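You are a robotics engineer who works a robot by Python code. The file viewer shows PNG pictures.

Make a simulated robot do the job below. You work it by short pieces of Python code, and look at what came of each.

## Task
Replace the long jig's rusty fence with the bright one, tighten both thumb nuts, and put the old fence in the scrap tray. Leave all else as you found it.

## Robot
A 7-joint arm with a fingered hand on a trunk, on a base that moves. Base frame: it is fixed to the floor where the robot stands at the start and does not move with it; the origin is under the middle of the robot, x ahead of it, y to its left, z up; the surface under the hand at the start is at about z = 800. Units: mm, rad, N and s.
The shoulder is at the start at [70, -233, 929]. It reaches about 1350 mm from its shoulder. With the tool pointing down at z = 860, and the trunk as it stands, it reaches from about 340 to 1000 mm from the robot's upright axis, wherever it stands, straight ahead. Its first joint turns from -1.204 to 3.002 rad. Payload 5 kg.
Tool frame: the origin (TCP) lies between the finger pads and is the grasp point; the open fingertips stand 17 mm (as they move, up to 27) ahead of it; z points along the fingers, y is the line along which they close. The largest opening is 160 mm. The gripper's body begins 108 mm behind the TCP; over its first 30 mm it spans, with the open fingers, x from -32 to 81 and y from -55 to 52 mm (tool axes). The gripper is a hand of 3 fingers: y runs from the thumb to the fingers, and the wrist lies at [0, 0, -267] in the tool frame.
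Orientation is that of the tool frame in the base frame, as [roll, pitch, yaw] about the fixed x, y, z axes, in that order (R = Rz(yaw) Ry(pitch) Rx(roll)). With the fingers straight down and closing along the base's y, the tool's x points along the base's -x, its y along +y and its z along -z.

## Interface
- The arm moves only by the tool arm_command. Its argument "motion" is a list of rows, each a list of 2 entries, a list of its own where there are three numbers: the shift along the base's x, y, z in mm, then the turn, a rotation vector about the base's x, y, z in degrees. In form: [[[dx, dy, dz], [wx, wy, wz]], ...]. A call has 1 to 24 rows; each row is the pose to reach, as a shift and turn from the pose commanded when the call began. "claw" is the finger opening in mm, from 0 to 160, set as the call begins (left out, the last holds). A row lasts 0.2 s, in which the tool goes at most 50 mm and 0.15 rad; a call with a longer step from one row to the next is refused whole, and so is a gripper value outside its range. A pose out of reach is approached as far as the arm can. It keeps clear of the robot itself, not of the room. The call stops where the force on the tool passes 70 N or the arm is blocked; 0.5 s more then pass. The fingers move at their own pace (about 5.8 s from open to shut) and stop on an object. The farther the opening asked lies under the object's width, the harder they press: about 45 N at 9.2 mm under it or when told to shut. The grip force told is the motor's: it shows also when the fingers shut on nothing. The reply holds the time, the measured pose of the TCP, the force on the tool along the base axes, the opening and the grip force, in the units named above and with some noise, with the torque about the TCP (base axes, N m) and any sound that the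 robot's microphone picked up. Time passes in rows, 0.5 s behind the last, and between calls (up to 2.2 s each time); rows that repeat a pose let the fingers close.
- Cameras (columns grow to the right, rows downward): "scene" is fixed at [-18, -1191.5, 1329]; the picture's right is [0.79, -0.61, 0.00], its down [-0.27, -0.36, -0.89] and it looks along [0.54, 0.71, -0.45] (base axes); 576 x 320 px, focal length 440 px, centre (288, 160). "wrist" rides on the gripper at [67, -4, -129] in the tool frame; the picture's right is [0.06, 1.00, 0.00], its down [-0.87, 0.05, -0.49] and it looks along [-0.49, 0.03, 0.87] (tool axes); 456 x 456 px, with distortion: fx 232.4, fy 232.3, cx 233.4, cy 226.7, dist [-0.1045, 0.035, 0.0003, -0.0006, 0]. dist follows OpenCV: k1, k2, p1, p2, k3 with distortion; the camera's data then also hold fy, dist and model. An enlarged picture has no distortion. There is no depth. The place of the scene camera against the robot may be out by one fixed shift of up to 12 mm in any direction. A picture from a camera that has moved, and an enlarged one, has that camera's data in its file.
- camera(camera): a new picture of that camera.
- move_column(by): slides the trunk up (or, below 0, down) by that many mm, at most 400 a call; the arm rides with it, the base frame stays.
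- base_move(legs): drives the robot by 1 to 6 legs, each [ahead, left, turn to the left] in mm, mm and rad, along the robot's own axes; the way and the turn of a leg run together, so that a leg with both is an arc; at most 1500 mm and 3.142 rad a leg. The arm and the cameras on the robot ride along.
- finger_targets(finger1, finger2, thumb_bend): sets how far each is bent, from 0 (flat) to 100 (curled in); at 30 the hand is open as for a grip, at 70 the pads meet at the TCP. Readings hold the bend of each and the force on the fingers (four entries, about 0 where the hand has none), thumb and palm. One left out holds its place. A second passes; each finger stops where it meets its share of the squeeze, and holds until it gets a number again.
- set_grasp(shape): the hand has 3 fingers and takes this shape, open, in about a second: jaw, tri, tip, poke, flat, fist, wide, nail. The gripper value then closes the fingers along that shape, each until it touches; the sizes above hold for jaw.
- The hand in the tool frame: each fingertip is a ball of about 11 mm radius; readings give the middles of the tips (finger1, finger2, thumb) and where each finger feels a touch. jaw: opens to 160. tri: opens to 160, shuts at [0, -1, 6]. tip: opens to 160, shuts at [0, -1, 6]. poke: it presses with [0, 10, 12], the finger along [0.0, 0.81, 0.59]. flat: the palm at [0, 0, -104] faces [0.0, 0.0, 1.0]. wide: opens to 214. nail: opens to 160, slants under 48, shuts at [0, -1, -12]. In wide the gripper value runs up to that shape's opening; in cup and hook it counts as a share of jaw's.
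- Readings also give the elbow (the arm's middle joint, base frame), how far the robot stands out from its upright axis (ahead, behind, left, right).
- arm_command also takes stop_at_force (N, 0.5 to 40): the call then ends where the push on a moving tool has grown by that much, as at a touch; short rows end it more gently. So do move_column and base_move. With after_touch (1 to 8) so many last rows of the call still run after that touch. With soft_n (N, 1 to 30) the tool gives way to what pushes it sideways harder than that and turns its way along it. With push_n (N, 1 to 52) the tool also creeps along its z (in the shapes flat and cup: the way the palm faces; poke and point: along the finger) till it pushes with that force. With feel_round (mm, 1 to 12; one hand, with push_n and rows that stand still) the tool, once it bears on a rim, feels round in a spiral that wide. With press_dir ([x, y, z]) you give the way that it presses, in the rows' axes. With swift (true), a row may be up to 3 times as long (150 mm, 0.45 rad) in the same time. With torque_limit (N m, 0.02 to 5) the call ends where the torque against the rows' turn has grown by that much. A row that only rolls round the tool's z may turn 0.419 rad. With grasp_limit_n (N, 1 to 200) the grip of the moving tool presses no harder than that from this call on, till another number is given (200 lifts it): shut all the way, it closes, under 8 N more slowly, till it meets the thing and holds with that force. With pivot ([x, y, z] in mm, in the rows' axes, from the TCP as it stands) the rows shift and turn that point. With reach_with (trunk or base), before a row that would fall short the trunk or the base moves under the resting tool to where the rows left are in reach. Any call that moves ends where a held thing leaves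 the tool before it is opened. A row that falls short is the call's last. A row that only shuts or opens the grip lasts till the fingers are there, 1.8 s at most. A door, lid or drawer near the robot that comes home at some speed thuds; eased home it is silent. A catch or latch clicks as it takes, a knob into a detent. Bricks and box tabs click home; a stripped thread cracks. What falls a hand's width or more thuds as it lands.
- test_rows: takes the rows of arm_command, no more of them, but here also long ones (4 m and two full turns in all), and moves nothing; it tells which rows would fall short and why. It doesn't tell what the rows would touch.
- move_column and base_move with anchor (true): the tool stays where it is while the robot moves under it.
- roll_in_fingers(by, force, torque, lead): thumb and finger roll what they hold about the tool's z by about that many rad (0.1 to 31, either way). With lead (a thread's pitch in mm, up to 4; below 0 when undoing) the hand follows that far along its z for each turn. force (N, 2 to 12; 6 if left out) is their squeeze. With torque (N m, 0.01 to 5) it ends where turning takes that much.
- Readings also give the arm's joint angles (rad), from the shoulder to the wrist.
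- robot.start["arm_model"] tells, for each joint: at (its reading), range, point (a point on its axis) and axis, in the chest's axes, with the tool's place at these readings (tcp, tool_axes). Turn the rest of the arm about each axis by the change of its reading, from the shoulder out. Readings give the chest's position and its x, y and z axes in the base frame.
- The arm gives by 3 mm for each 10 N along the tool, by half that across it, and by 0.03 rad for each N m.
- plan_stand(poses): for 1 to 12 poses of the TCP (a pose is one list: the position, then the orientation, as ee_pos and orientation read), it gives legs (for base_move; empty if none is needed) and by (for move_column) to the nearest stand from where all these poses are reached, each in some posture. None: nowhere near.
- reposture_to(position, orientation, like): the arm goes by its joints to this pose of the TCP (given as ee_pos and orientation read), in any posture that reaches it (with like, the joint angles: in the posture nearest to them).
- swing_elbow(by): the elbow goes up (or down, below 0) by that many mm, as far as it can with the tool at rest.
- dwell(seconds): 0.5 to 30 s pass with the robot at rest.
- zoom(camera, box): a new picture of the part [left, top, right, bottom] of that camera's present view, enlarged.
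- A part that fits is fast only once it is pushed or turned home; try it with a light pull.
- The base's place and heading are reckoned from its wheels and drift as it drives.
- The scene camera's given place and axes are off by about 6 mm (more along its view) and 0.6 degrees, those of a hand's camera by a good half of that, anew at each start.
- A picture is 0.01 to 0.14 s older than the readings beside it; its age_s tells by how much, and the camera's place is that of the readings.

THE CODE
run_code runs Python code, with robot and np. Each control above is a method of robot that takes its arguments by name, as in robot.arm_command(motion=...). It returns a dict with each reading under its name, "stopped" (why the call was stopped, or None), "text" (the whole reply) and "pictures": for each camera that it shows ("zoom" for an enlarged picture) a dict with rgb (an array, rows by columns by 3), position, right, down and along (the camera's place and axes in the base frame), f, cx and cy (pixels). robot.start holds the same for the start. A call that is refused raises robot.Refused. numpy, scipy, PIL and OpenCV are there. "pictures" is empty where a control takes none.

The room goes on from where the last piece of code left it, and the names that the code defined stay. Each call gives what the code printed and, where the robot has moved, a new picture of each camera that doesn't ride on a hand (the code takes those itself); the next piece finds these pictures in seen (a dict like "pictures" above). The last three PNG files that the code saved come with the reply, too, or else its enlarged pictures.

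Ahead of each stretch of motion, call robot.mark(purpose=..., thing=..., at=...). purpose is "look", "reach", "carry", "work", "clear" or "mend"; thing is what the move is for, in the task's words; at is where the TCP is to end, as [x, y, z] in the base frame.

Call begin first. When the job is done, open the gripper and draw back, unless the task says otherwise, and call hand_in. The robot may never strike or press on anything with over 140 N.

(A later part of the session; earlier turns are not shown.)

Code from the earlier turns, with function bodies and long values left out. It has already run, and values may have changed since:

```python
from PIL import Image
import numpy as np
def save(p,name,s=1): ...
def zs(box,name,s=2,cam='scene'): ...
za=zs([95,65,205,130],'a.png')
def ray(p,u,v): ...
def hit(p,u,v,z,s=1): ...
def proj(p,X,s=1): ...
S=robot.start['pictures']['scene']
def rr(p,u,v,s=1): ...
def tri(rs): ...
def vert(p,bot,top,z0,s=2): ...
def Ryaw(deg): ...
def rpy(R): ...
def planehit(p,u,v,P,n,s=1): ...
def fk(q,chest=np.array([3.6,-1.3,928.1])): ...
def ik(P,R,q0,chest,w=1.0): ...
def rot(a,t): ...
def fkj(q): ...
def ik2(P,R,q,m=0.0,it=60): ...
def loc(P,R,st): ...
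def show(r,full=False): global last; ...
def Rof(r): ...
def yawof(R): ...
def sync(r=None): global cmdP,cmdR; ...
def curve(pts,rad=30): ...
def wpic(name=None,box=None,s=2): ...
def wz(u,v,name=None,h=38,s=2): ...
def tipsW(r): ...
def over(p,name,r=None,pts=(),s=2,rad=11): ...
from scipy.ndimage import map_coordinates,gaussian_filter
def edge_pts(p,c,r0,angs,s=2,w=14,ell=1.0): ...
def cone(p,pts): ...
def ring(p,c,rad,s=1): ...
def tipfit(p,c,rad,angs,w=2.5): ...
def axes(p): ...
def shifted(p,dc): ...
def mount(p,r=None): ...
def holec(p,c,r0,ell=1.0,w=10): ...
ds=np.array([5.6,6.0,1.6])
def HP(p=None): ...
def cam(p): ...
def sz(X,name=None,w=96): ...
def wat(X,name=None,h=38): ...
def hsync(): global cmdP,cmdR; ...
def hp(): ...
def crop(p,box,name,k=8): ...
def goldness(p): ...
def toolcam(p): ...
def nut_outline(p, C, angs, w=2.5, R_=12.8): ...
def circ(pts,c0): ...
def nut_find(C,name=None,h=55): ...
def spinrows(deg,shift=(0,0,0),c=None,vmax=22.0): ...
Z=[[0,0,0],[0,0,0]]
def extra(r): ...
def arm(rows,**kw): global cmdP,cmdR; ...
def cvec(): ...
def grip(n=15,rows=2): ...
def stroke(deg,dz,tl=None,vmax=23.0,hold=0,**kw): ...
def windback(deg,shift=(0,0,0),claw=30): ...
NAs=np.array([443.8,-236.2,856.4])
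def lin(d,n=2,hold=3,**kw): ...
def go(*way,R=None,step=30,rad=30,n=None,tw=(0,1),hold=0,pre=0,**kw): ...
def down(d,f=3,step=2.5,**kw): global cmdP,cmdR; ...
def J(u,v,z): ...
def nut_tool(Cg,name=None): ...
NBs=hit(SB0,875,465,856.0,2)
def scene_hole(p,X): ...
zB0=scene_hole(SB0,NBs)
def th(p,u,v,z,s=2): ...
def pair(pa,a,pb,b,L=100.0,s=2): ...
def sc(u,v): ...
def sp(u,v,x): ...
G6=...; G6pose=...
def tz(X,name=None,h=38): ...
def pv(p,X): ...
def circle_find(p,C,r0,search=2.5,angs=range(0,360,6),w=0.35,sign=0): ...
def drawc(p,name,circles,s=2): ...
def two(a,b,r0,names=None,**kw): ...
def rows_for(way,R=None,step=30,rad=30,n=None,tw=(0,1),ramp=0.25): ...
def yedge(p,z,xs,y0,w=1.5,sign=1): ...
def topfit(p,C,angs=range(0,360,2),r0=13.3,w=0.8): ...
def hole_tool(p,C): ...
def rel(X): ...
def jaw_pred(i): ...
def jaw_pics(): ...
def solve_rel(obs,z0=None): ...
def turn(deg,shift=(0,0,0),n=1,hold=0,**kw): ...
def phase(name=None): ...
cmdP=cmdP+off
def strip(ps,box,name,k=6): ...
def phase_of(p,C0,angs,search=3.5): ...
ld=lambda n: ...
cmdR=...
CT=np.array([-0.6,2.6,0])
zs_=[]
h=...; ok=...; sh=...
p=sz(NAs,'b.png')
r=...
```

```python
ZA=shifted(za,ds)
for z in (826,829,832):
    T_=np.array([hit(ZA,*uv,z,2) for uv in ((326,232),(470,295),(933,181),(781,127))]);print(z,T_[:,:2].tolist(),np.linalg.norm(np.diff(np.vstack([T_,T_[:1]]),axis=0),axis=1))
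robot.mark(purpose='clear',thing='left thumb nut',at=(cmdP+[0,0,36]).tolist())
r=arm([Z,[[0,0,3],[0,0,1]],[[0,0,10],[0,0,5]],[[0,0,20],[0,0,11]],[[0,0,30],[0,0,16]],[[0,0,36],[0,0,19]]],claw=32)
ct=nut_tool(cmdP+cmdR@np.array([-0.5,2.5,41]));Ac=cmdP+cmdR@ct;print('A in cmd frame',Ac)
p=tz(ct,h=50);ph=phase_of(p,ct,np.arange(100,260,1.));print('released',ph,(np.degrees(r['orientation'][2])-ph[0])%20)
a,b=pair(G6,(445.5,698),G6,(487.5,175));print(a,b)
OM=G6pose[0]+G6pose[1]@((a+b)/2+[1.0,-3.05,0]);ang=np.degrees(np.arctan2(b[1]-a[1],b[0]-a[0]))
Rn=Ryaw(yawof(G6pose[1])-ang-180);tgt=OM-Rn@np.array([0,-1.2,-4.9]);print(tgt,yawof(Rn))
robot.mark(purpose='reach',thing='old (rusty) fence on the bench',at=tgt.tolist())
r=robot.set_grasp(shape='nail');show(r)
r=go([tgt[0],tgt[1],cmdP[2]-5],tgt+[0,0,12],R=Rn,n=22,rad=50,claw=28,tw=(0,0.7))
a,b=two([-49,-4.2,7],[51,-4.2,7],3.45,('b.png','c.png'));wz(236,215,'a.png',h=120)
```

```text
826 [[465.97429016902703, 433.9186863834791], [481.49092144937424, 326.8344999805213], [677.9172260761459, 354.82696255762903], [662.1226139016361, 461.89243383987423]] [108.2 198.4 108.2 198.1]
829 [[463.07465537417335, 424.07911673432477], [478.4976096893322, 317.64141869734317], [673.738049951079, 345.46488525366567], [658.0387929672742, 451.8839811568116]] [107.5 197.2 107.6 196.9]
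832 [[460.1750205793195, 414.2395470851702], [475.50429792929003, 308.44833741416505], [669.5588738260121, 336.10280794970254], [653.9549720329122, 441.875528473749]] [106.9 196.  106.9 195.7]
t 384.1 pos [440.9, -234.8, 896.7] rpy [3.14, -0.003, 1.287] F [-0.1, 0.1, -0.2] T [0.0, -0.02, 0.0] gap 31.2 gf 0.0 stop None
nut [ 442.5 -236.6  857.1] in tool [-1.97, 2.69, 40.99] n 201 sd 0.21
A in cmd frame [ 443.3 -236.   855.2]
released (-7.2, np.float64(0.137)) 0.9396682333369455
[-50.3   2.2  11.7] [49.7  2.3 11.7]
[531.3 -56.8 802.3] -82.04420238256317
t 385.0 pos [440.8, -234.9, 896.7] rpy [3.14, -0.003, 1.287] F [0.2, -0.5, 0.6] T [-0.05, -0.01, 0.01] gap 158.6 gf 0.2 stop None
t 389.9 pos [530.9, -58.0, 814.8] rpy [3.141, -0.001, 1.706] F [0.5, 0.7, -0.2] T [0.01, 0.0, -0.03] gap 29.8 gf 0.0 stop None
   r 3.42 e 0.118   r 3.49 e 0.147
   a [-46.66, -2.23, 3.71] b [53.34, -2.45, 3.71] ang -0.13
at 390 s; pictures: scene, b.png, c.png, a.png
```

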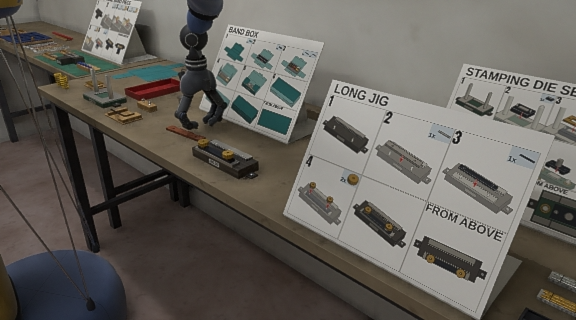

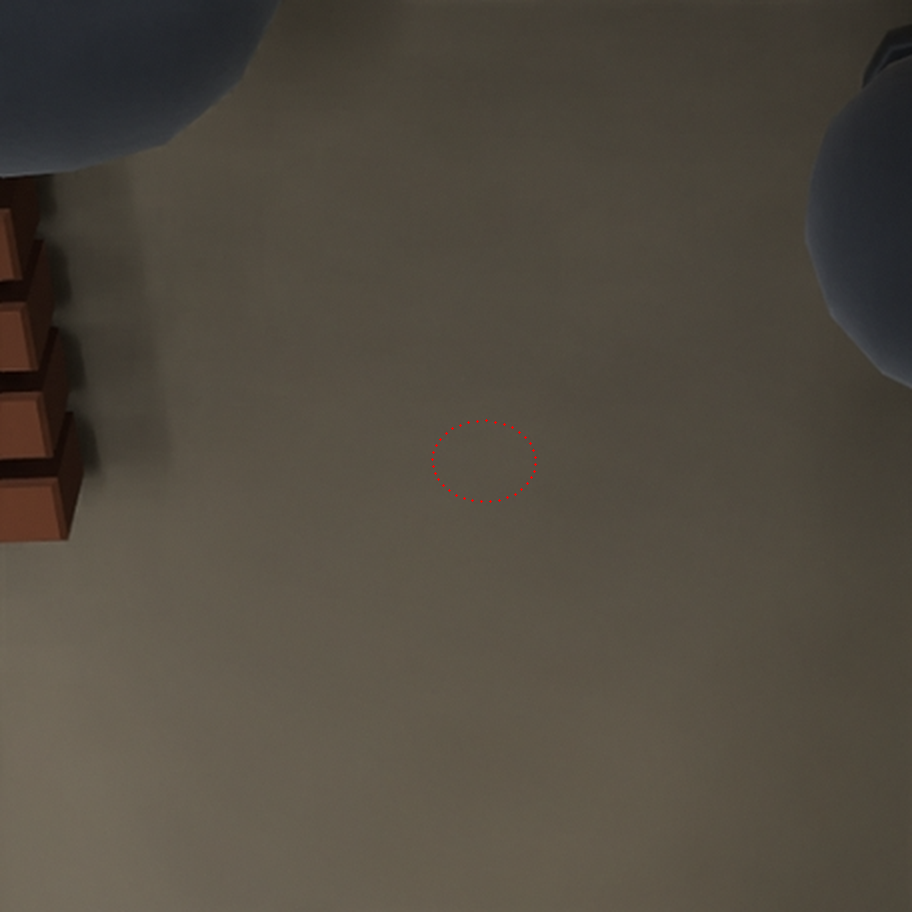

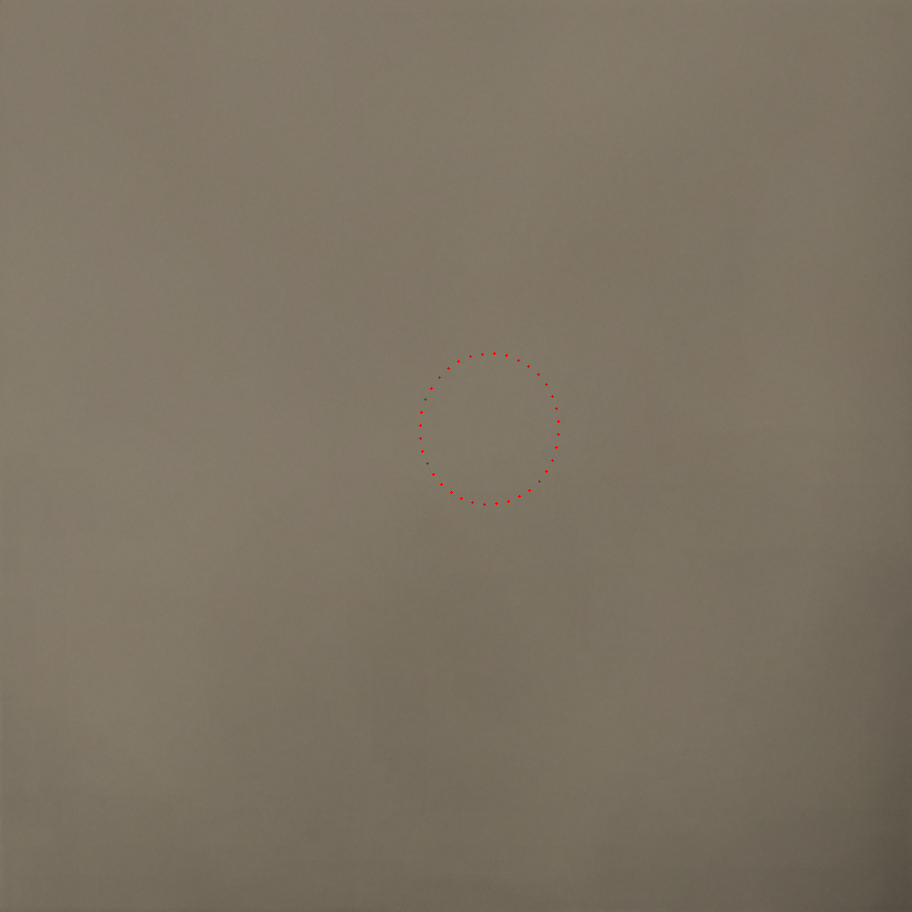

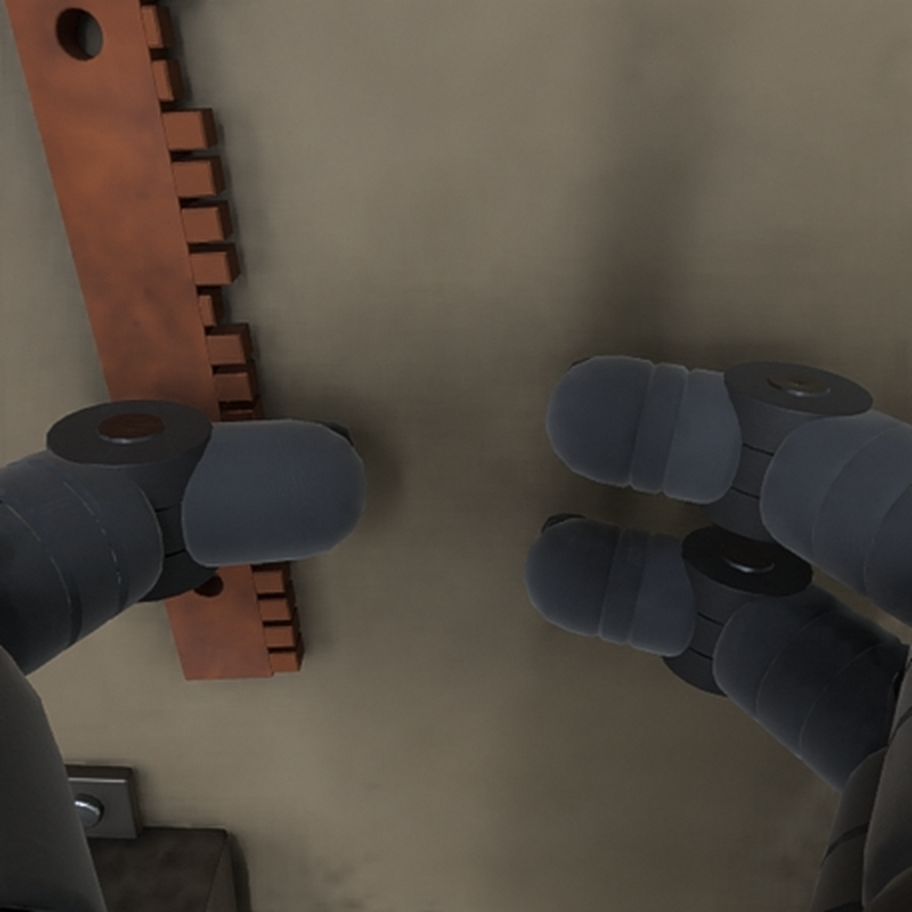

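```python
print(last['text'])
WO=wpic('a.png');sz([540,-60,830],'b.png',w=170)
pn=robot.camera(camera='scene')['pictures']['scene']
d=np.abs(gaussian_filter(pn['rgb'].astype(float),(1,1,0))-gaussian_filter(S['rgb'].astype(float),(1,1,0))).max(2)
Image.fromarray(np.clip(d*4,0,255).astype(np.uint8)).resize((1152,640)).save('c.png')
```

```text
clock: 389.9
ee_pos: [530.9, -58.0, 814.8]
orientation: [3.141, -0.001, 1.706]
force: [0.5, 0.7, -0.2]
ft_torque: [0.01, 0.0, -0.03]
finger_gap: 29.8
gripper_force: 0.0
shape: nail
bend: [68.0, 68.0, 54.0]
finger forces: [0.0, 0.1, 0.0, 0.1, 0.0, 0.0]
fingertips: [[15.8, 24.9, -11.5], [-14.9, 24.3, -12.1], [-0.9, -27.2, -13.2]]
joint angles: [1.29, 1.016, -1.972, 2.03, -1.04, -0.41, 2.365]
elbow: [375.9, -401.5, 1383.0]
joints allow a turn about the tool's z of: [0.698, -5.411]
trunk travel left (down, up): [-878.0, 62.0]
robot x, y, heading: [5.7, 298.8, -0.002]
stands out: [638.0, 280.0, 280.0, 793.0]
chest position: [9.0, 289.2, 1487.4]
chest axes: [[1.0, -0.0052, -0.0035], [0.0052, 1.0, 0.005], [0.0034, -0.005, 1.0]]
at 390 s; pictures: a.png, b.png, c.png
```

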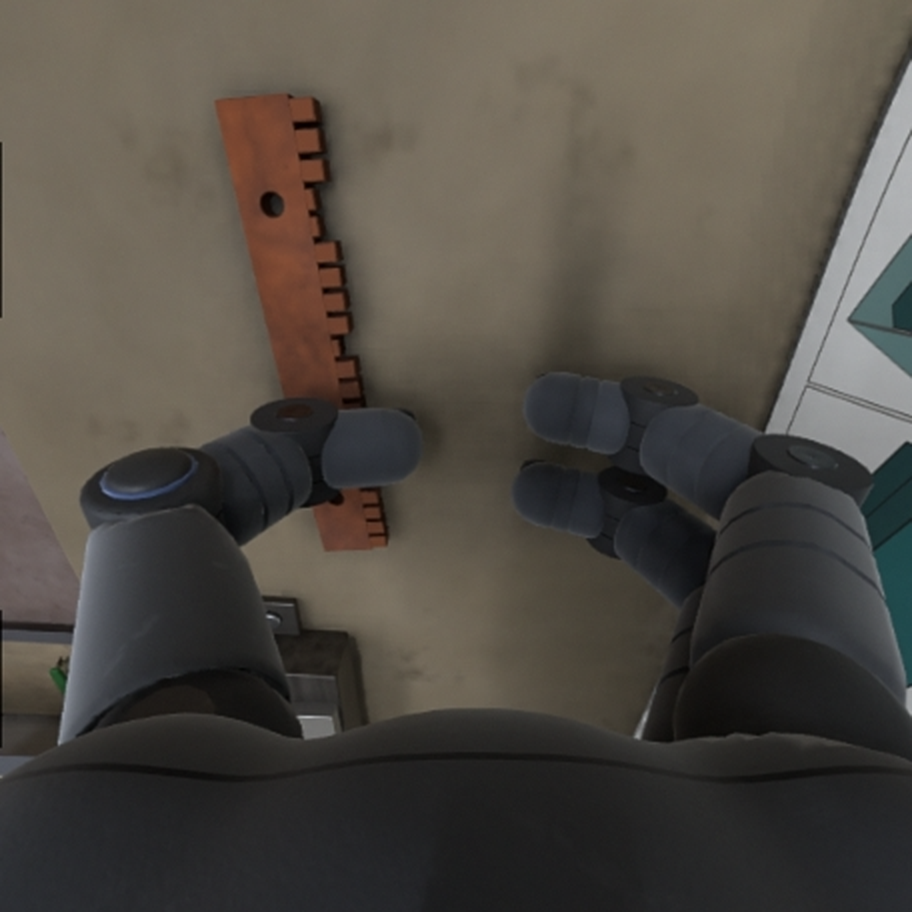

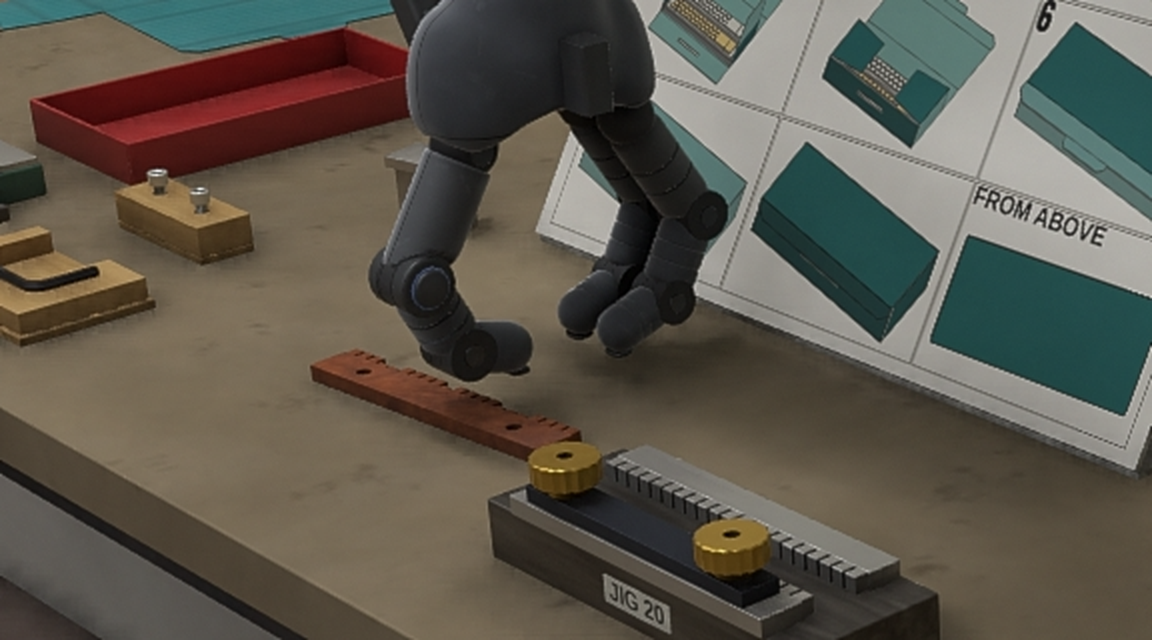

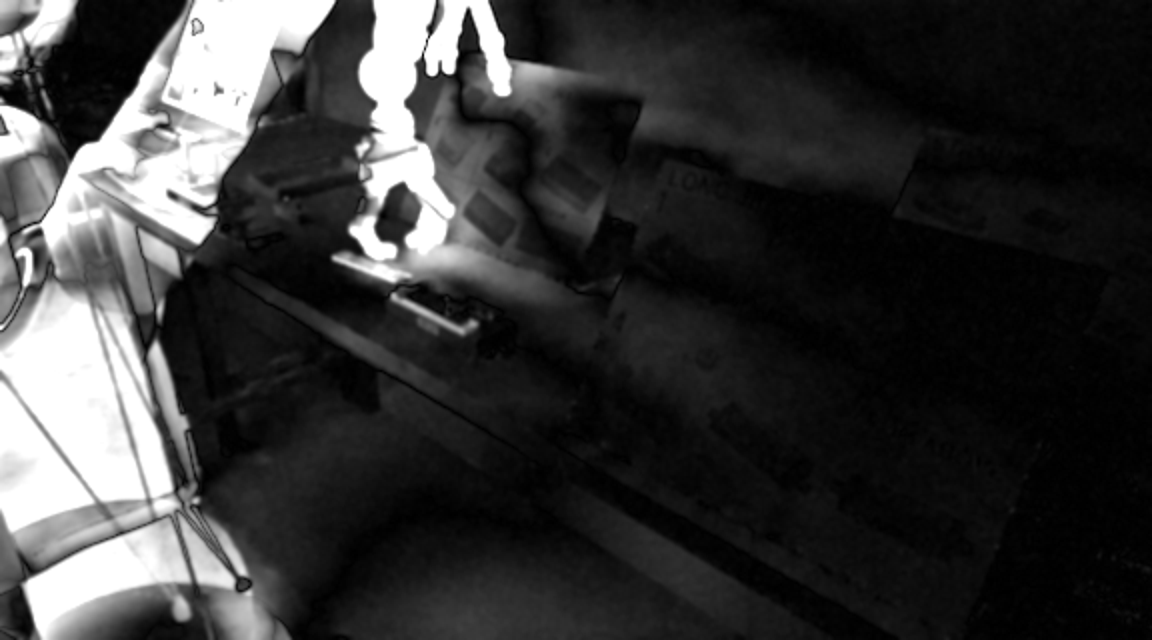

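```python
zt=7.2
c1,c2=th(WO,216,100,zt),th(WO,325,551,zt);hb_=th(WO,272,204,zt);print(c1,c2,np.linalg.norm(c1-c2),hb_,th(WO,336,497,zt))
e1=(c1-c2)/np.linalg.norm(c1-c2);e2=np.array([-e1[1],e1[0],0]);ang=np.degrees(np.arctan2(e1[1],e1[0]))
mid=hb_-50*e1+3.05*e2-0.7*e1
Rn=Ryaw(yawof(cmdR)-ang);tgt=cmdP+cmdR@mid-Rn@np.array([0,-1.2,-4.9]);print(tgt,yawof(Rn))
robot.mark(purpose='mend',thing='old (rusty) fence: move over where it slid to',at=tgt.tolist())
r=go(tgt+[0,0,16],tgt+[0,0,8],R=Rn,step=16,rad=12)
a,b=two([-49.3,-4.2,3.1],[50.7,-4.2,3.1],3.45,('b.png','c.png'));wz(236,215,'a.png',h=120)
```

```text
[ 88.8 -72.1   7.2] [-62.  -55.5   7.2] 151.63783470873938 [ 64.3 -60.1   7.2] [-34.6 -48.6   7.2]
[479.5 -49.5 802.2] -75.74789420421544
t 391.3 pos [479.7, -50.1, 810.0] rpy [3.139, -0.001, 1.816] F [-0.5, -0.5, 0.2] T [0.02, 0.01, 0.0] gap 29.8 gf 0.0 stop None
   r 3.45 e 0.038   r 3.46 e 0.02
   a [-48.69, -4.51, 2.59] b [51.31, -4.57, 2.59] ang -0.03
at 391 s; pictures: scene, b.png, c.png, a.png
```

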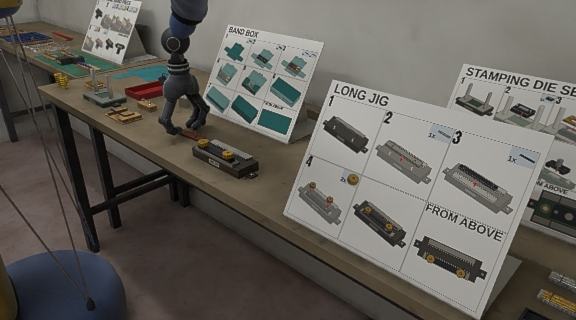

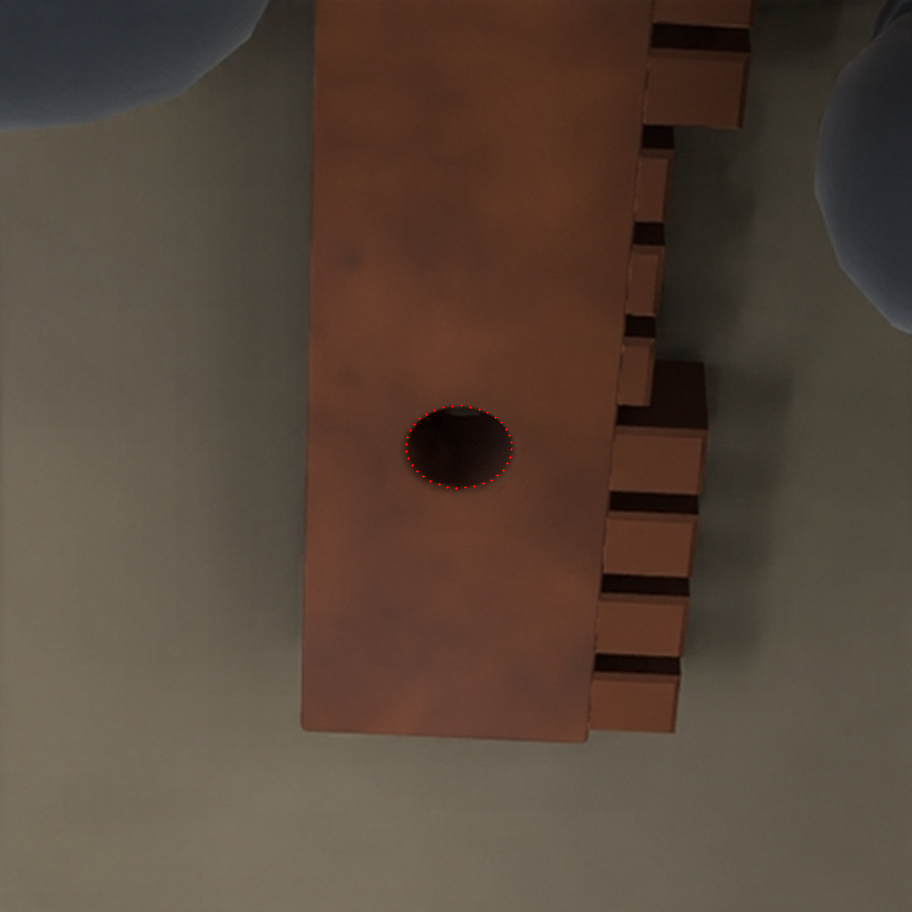

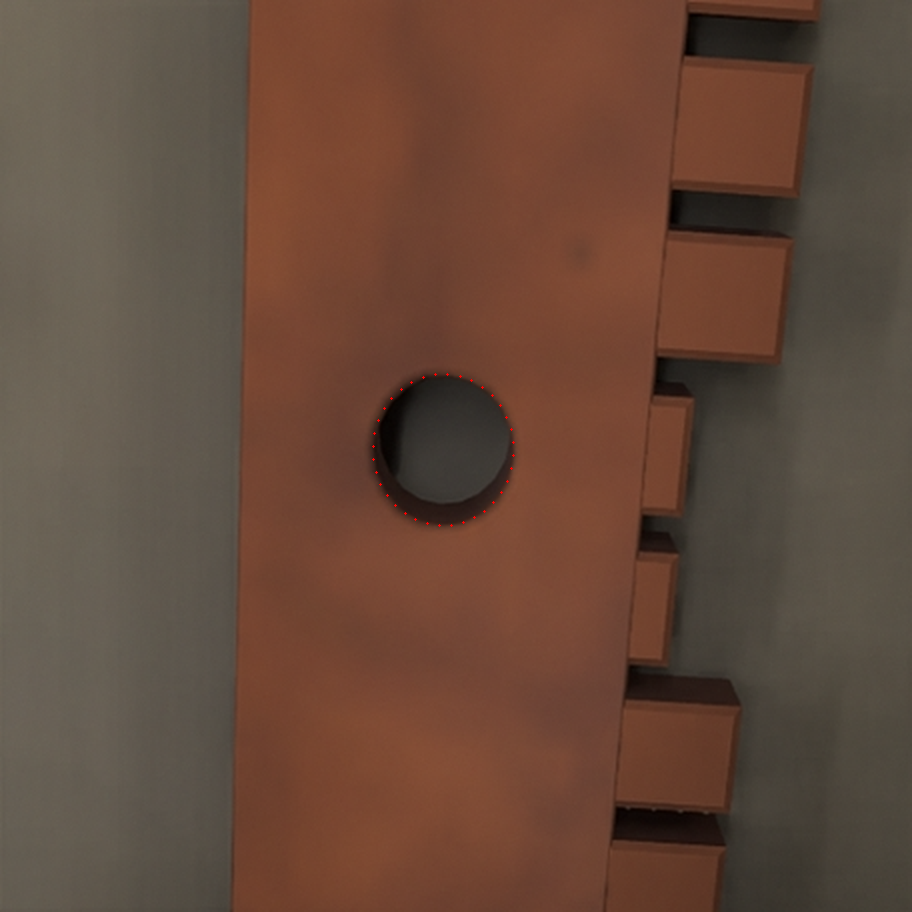

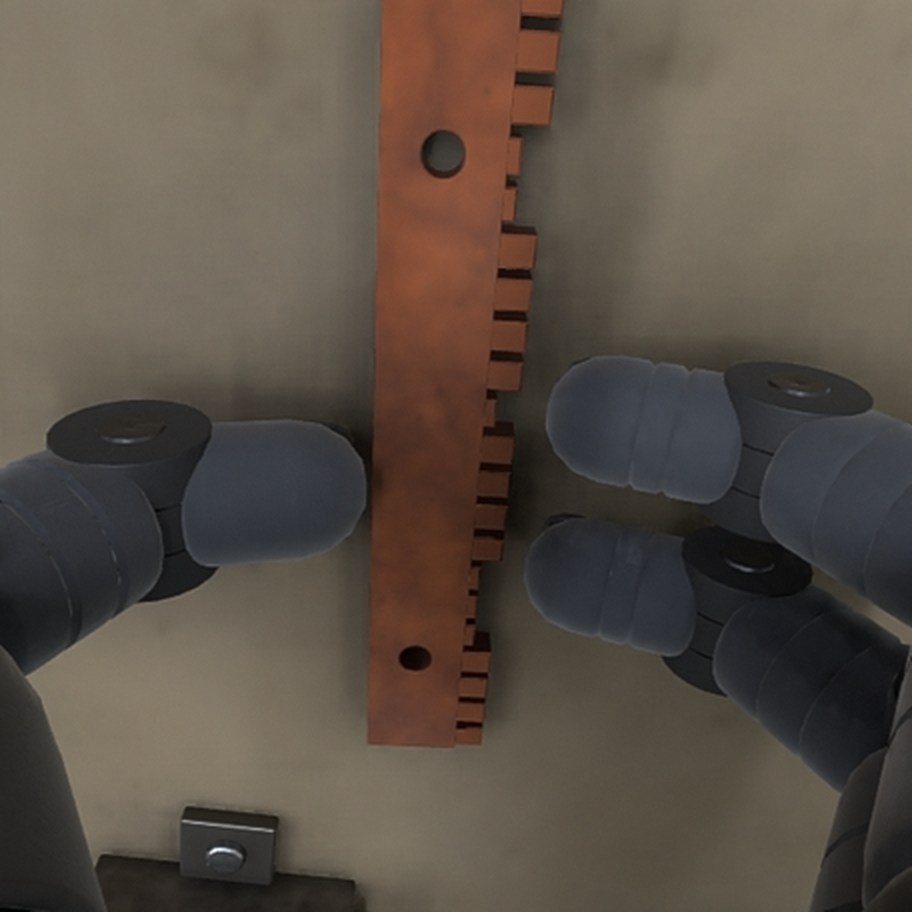

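```python
robot.mark(purpose='reach',thing='old (rusty) fence',at=(cmdP-[0,0,7.6]).tolist())
r=go(cmdP+cmdR@np.array([0.8,-0.2,7.6]),n=3)
a,b=two([-49.5,-4.3,-5],[50.5,-4.3,-5],3.45,sign=1)
if -6.3<a[2]<-3.6:
    r=grip(18,3)
    TC_=np.array([573.9,392.9,845.]);Rn=Ryaw(8.15)
    robot.mark(purpose='carry',thing='old (rusty) fence: into the scrap tray',at=[573.9,392.9,818])
    r=arm([[[0,0,z],[0,0,0]] for z in (1.5,4.5,9,14)]);extra(r)
    a1,b1=two(a,b,3.45,sign=1)
    if r['stopped'] is None and r['finger_gap']>13 and a1[2]<-2.3:
        r=go(cmdP+[0,4,62],TC_+[0,0,35],TC_,R=Rn,step=34,rad=60,tw=(0.15,0.92));extra(r)
WT=wpic('a.png');sz([574,393,825],'b.png',w=110)
```

```text
t 392.2 pos [478.7, -49.6, 801.9] rpy [3.141, -0.003, 1.814] F [-0.3, 0.4, 0.5] T [-0.02, 0.03, 0.05] gap 29.8 gf 0.0 stop None
   r 3.43 e 0.045   r 3.45 e 0.023
   a [-49.89, -4.24, -5.01] b [50.11, -4.42, -5.01] ang -0.1
t 393.9 pos [479.7, -49.6, 804.1] rpy [3.139, -0.003, 1.814] F [-0.1, 0.7, 3.2] T [0.0, -0.01, 0.03] gap 16.7 gf 11.7 stop None
    mean force: [0.23, -0.07, 1.3] | bend: [72.0, 72.0, 55.0] | finger forces: [4.2, 4.2, 0.0, 0.0, 8.5, 0.0] | fingertips: [[15.9, 18.2, -11.6], [-14.6, 18.3, -11.4], [0.0, -23.2, -13.3]] | touch: [[14.3, 11.4, -3.8], [-16.2, 11.3, -3.1], [1.0, -14.8, -2.0]]
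t 395.2 pos [479.4, -49.7, 816.2] rpy [3.139, -0.003, 1.814] F [0.5, 0.2, -1.5] T [0.02, -0.03, 0.02] gap 13.6 gf 17.9 stop None
    bend: [72.0, 72.0, 55.0] | finger forces: [7.5, 7.6, 0.0, 0.0, 15.2, 0.0] | fingertips: [[14.9, 17.2, -10.1], [-14.7, 17.1, -10.5], [-0.7, -23.4, -11.7]] | touch: [[15.1, 9.6, -2.1], [-14.8, 9.5, -2.4], [0.5, -15.3, -1.0]]
   r 3.38 e 0.028   r 3.41 e 0.021
   a [-49.93, -5.83, -2.95] b [50.07, -5.8, -2.95] ang 0.02
t 399.8 pos [576.2, 392.9, 846.0] rpy [3.133, -0.003, -3.01] F [-0.4, 0.2, -2.6] T [-0.01, 0.03, -0.01] gap 13.8 gf 18.0 stop None
    bend: [72.0, 72.0, 55.0] | finger forces: [8.0, 7.8, 0.0, 0.1, 16.1, 0.1] | fingertips: [[14.9, 17.2, -10.1], [-14.7, 17.1, -10.5], [-0.7, -23.4, -11.7]] | touch: [[14.7, 9.9, -0.9], [-15.0, 10.0, -1.0], [0.6, -15.8, -1.0]]
at 400 s; pictures: scene, a.png, b.png
```

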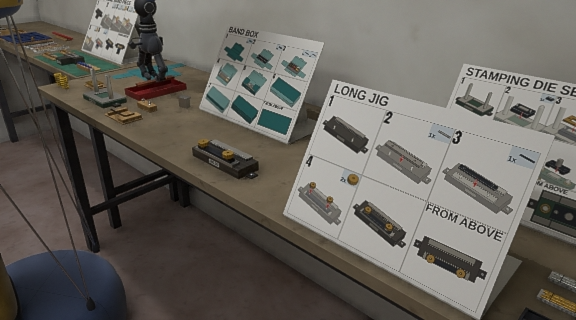

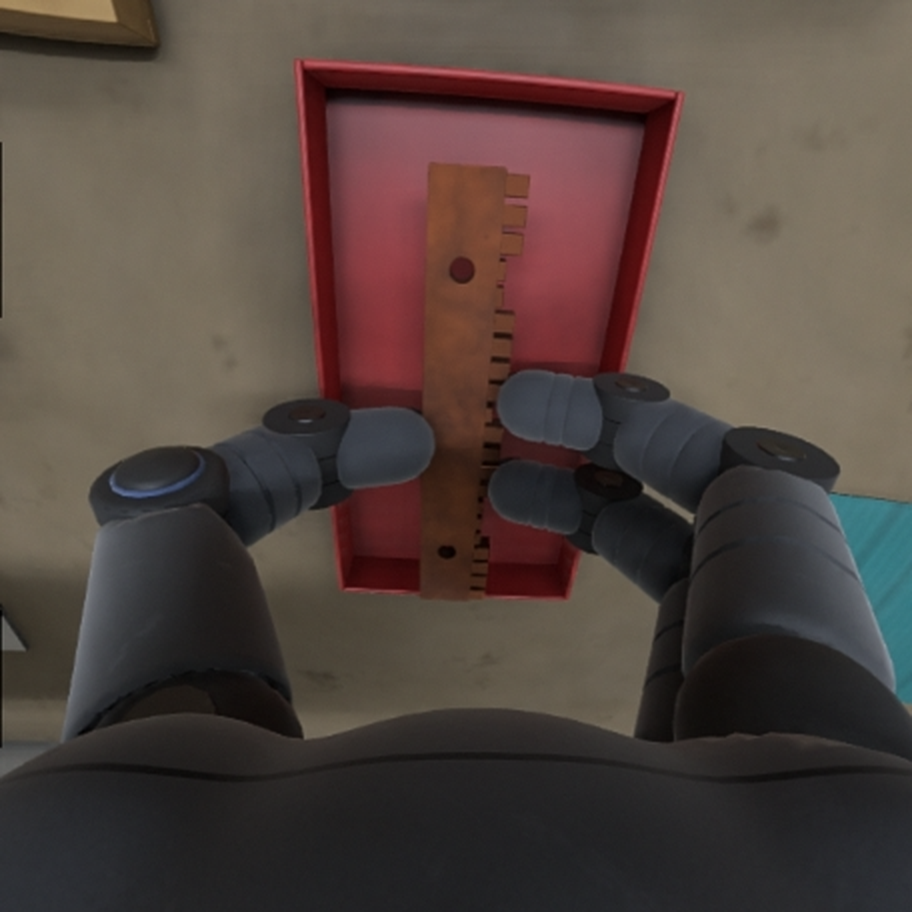

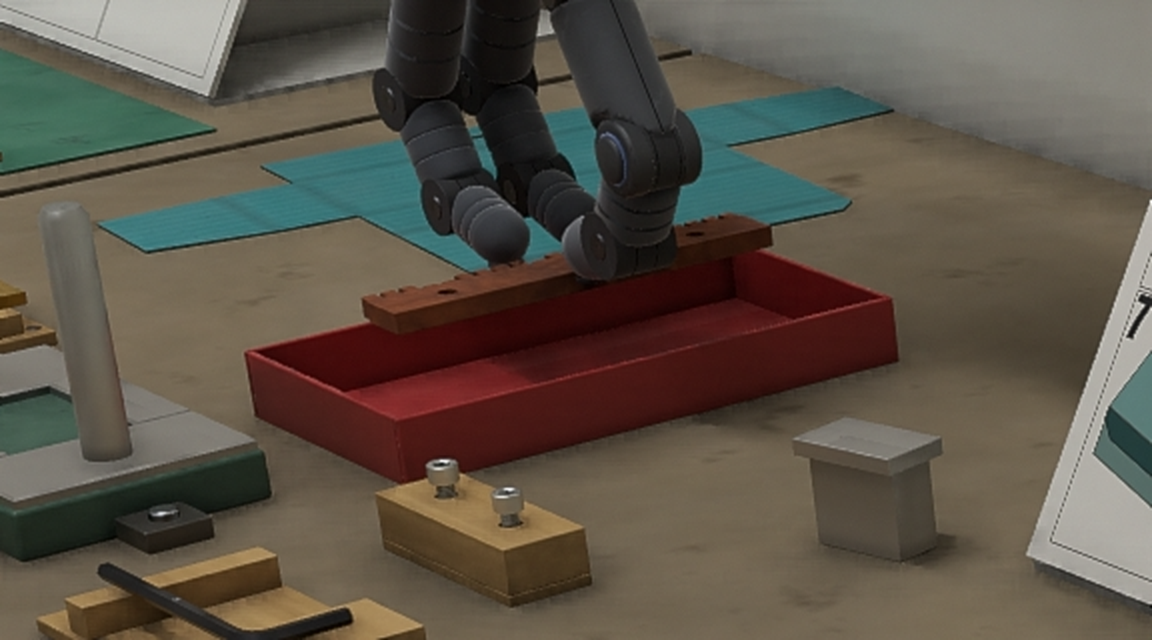

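```python
zr=20.3
Q=np.array([th(WT,*uv,zr) for uv in ((295,60),(685,92),(570,599),(342,591))]);print(Q,Q.mean(0))
d=Q.mean(0)-np.array([0,-3.5,-5.5]);print(d)
if np.linalg.norm(d[:2])<12:
    s=cmdR@(d*[1,1,0]);rows=[[(s*min(1,(k+1)/3)+[0,0,-z*d[2]]).tolist(),[0,0,0]] for k,z in enumerate((.08,.22,.4,.58,.74,.86,.95,1))]
    r=arm(rows,stop_at_force=3);extra(r)
    sz([574,393,825],'c.png',w=110)
    if cmdP[2]<824:
        robot.mark(purpose='clear',thing='old (rusty) fence in the scrap tray',at=[cmdP[0]-10,cmdP[1]-10,930])
        r=arm([Z,Z],claw=23);extra(r)
        r=go(cmdP+[0,0,50],[cmdP[0]-10,cmdP[1]-10,930],step=22,claw=36);extra(r)
wpic('a.png');sz([574,393,825],'b.png',w=110)
```

```text
[[100.7 -54.7  20.3]
 [100.6  54.1  20.3]
 [-96.9  54.1  20.3]
 [-98.4 -54.4  20.3]] [ 1.5 -0.2 20.3]
[ 1.5  3.3 25.8]
t 401.9 pos [573.7, 394.5, 819.3] rpy [3.133, -0.001, -3.01] F [-0.6, -0.1, -1.9] T [-0.02, 0.02, 0.0] gap 13.8 gf 18.2 stop None
    bend: [72.0, 72.0, 55.0] | finger forces: [8.0, 7.8, 0.1, 0.0, 16.1, 0.0] | fingertips: [[14.9, 17.2, -10.1], [-14.7, 17.1, -10.5], [-0.7, -23.4, -11.7]] | touch: [[14.7, 10.3, -1.7], [-14.3, 9.9, -1.6], [-0.3, -15.6, -1.0]]
t 403.1 pos [572.2, 394.2, 820.0] rpy [3.133, -0.001, -3.01] F [-0.3, 0.3, -0.6] T [0.0, 0.0, -0.02] gap 23.6 gf 0.0 stop None
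    mean force: [-0.12, 0.21, -0.76] | bend: [70.0, 70.0, 55.0] | finger forces: [0.0, 0.0, 0.1, 0.1, 0.1, 0.0] | fingertips: [[15.5, 21.8, -11.4], [-15.4, 22.6, -12.4], [-0.4, -23.8, -12.3]]
t 405.0 pos [563.8, 383.5, 931.1] rpy [3.135, -0.003, -3.002] F [0.0, 0.7, 0.2] T [0.01, 0.01, -0.01] gap 34.2 gf 0.2 stop None
    bend: [66.0, 66.0, 51.0] | finger forces: [0.1, 0.0, 0.0, 0.1, 0.0, 0.0] | fingertips: [[14.5, 27.8, -11.5], [-15.3, 27.7, -11.9], [-0.8, -30.1, -13.2]]
at 405 s; pictures: scene, c.png, a.png, b.png
```

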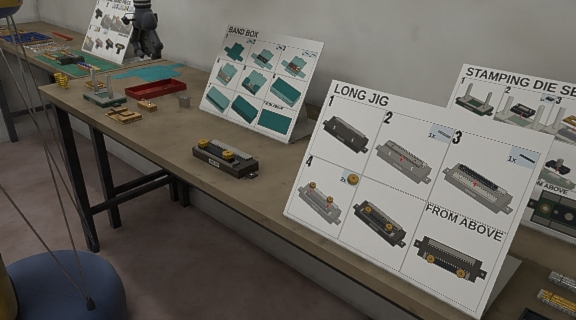

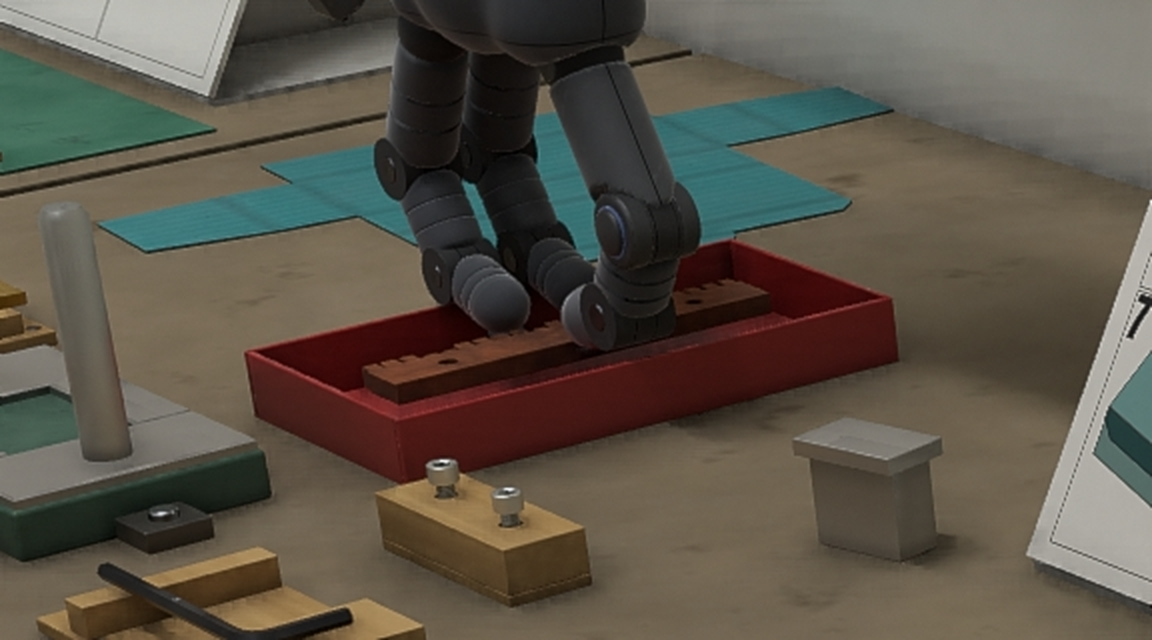

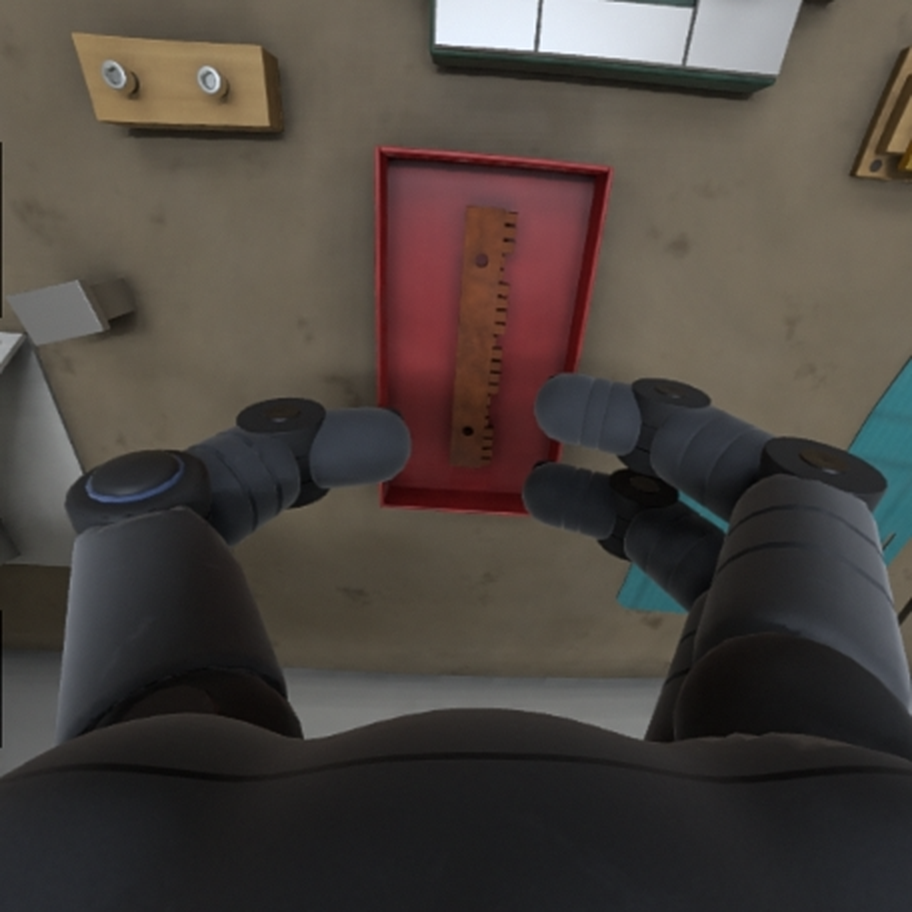

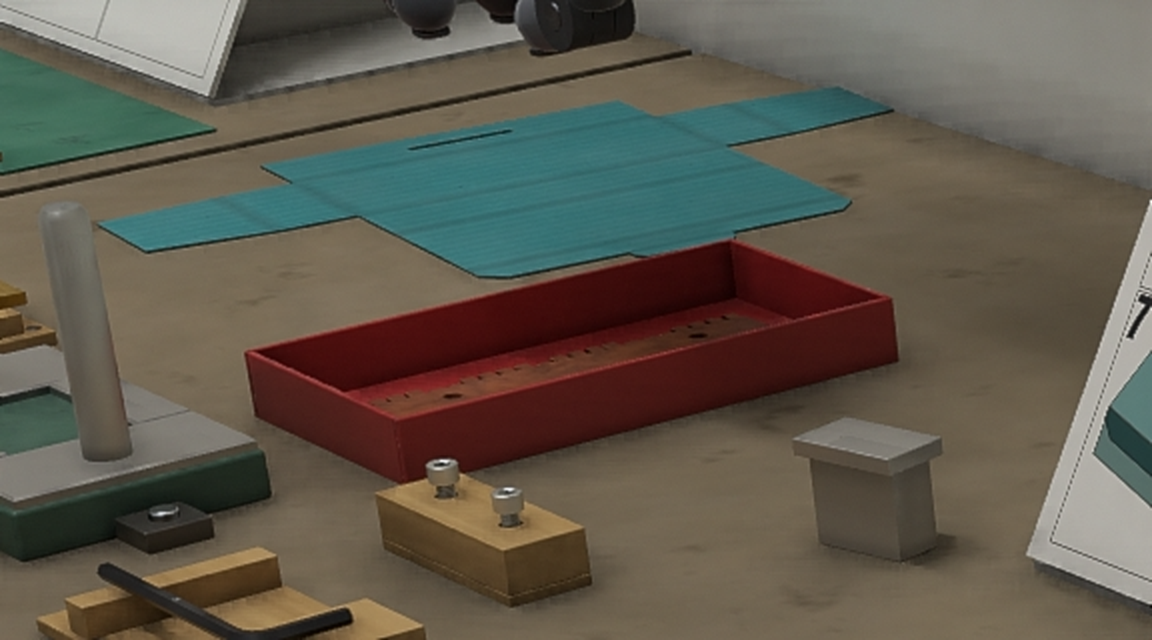

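```python
from PIL import Image
try:
    sz(J(0,0,845),'a.png')
except Exception as e:
    print('err',e)
r=robot.camera(camera='scene')
Image.fromarray(r['pictures']['scene']['rgb']).resize((1152,640)).save('b.png')
r=robot.camera(camera='wrist')
Image.fromarray(r['pictures']['wrist']['rgb']).resize((912,912)).save('c.png')
print(r['text'])
```

```text
taken
at 405 s; pictures: a.png, b.png, c.png
```

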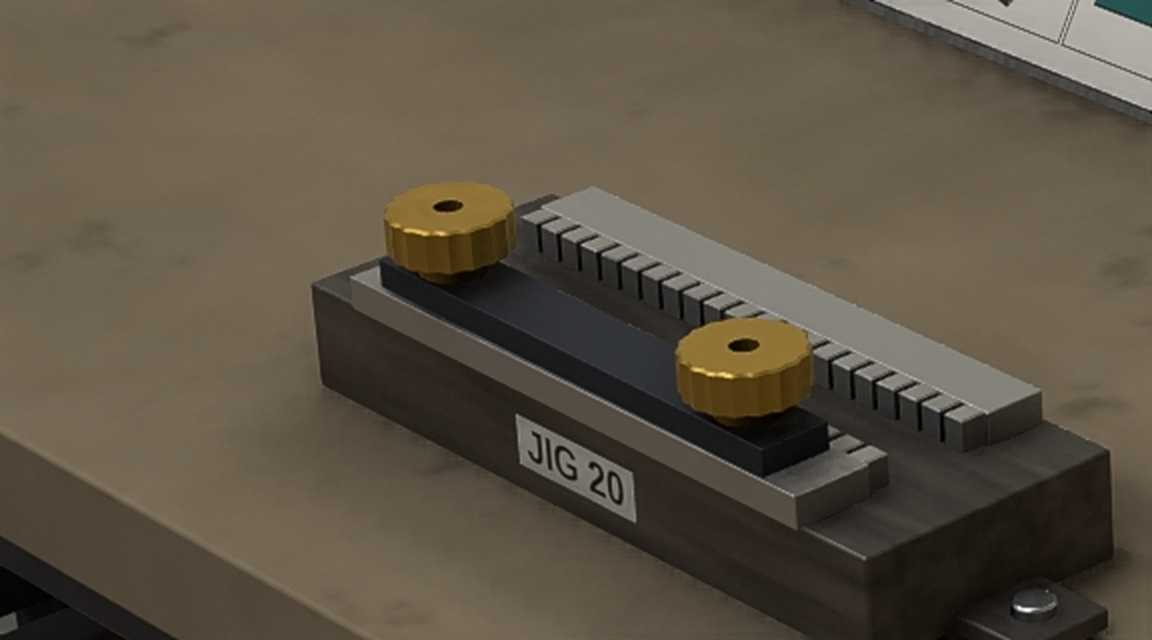

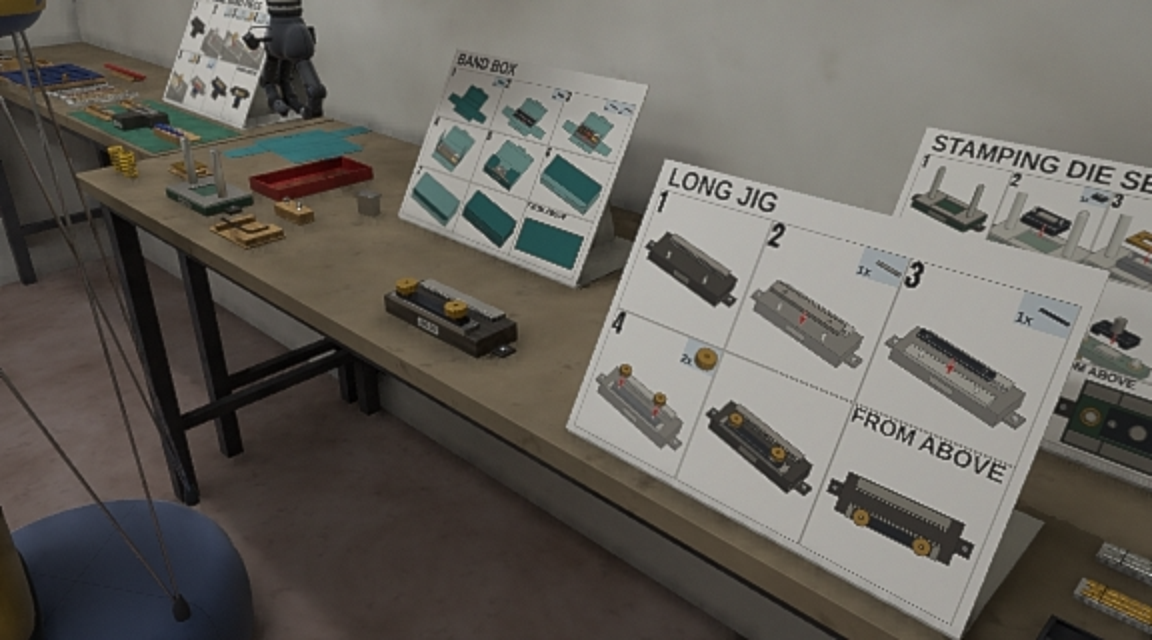

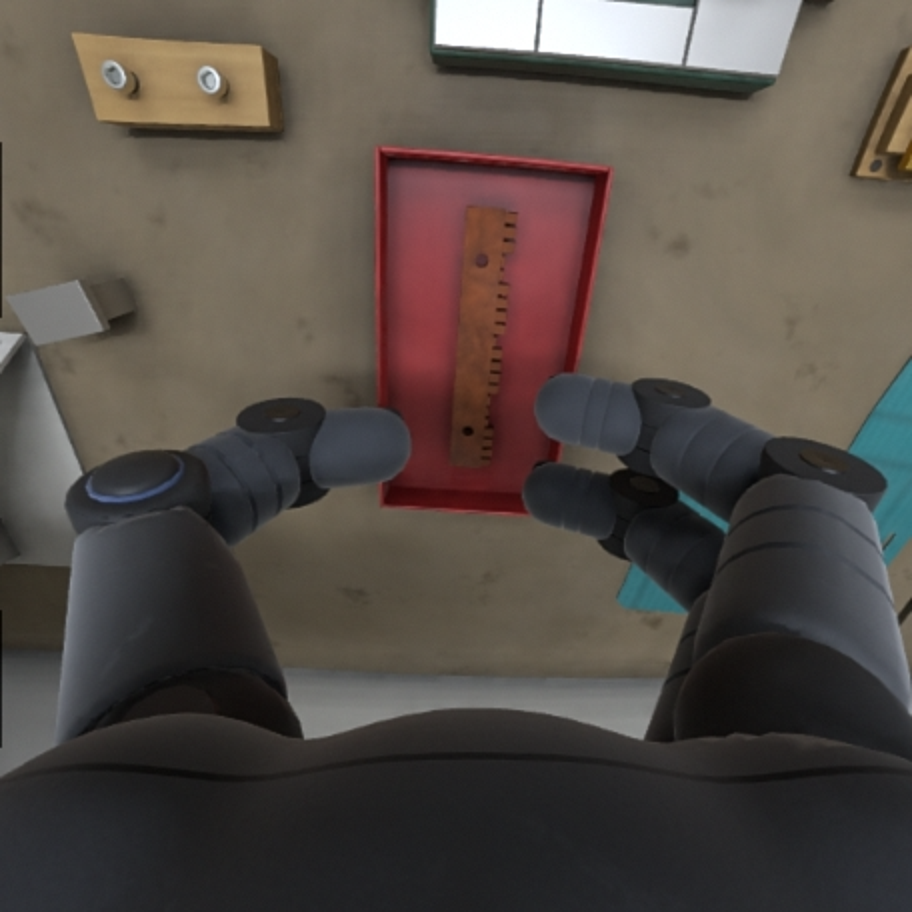

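Request:
hand_in()

```text
Handed in.
```

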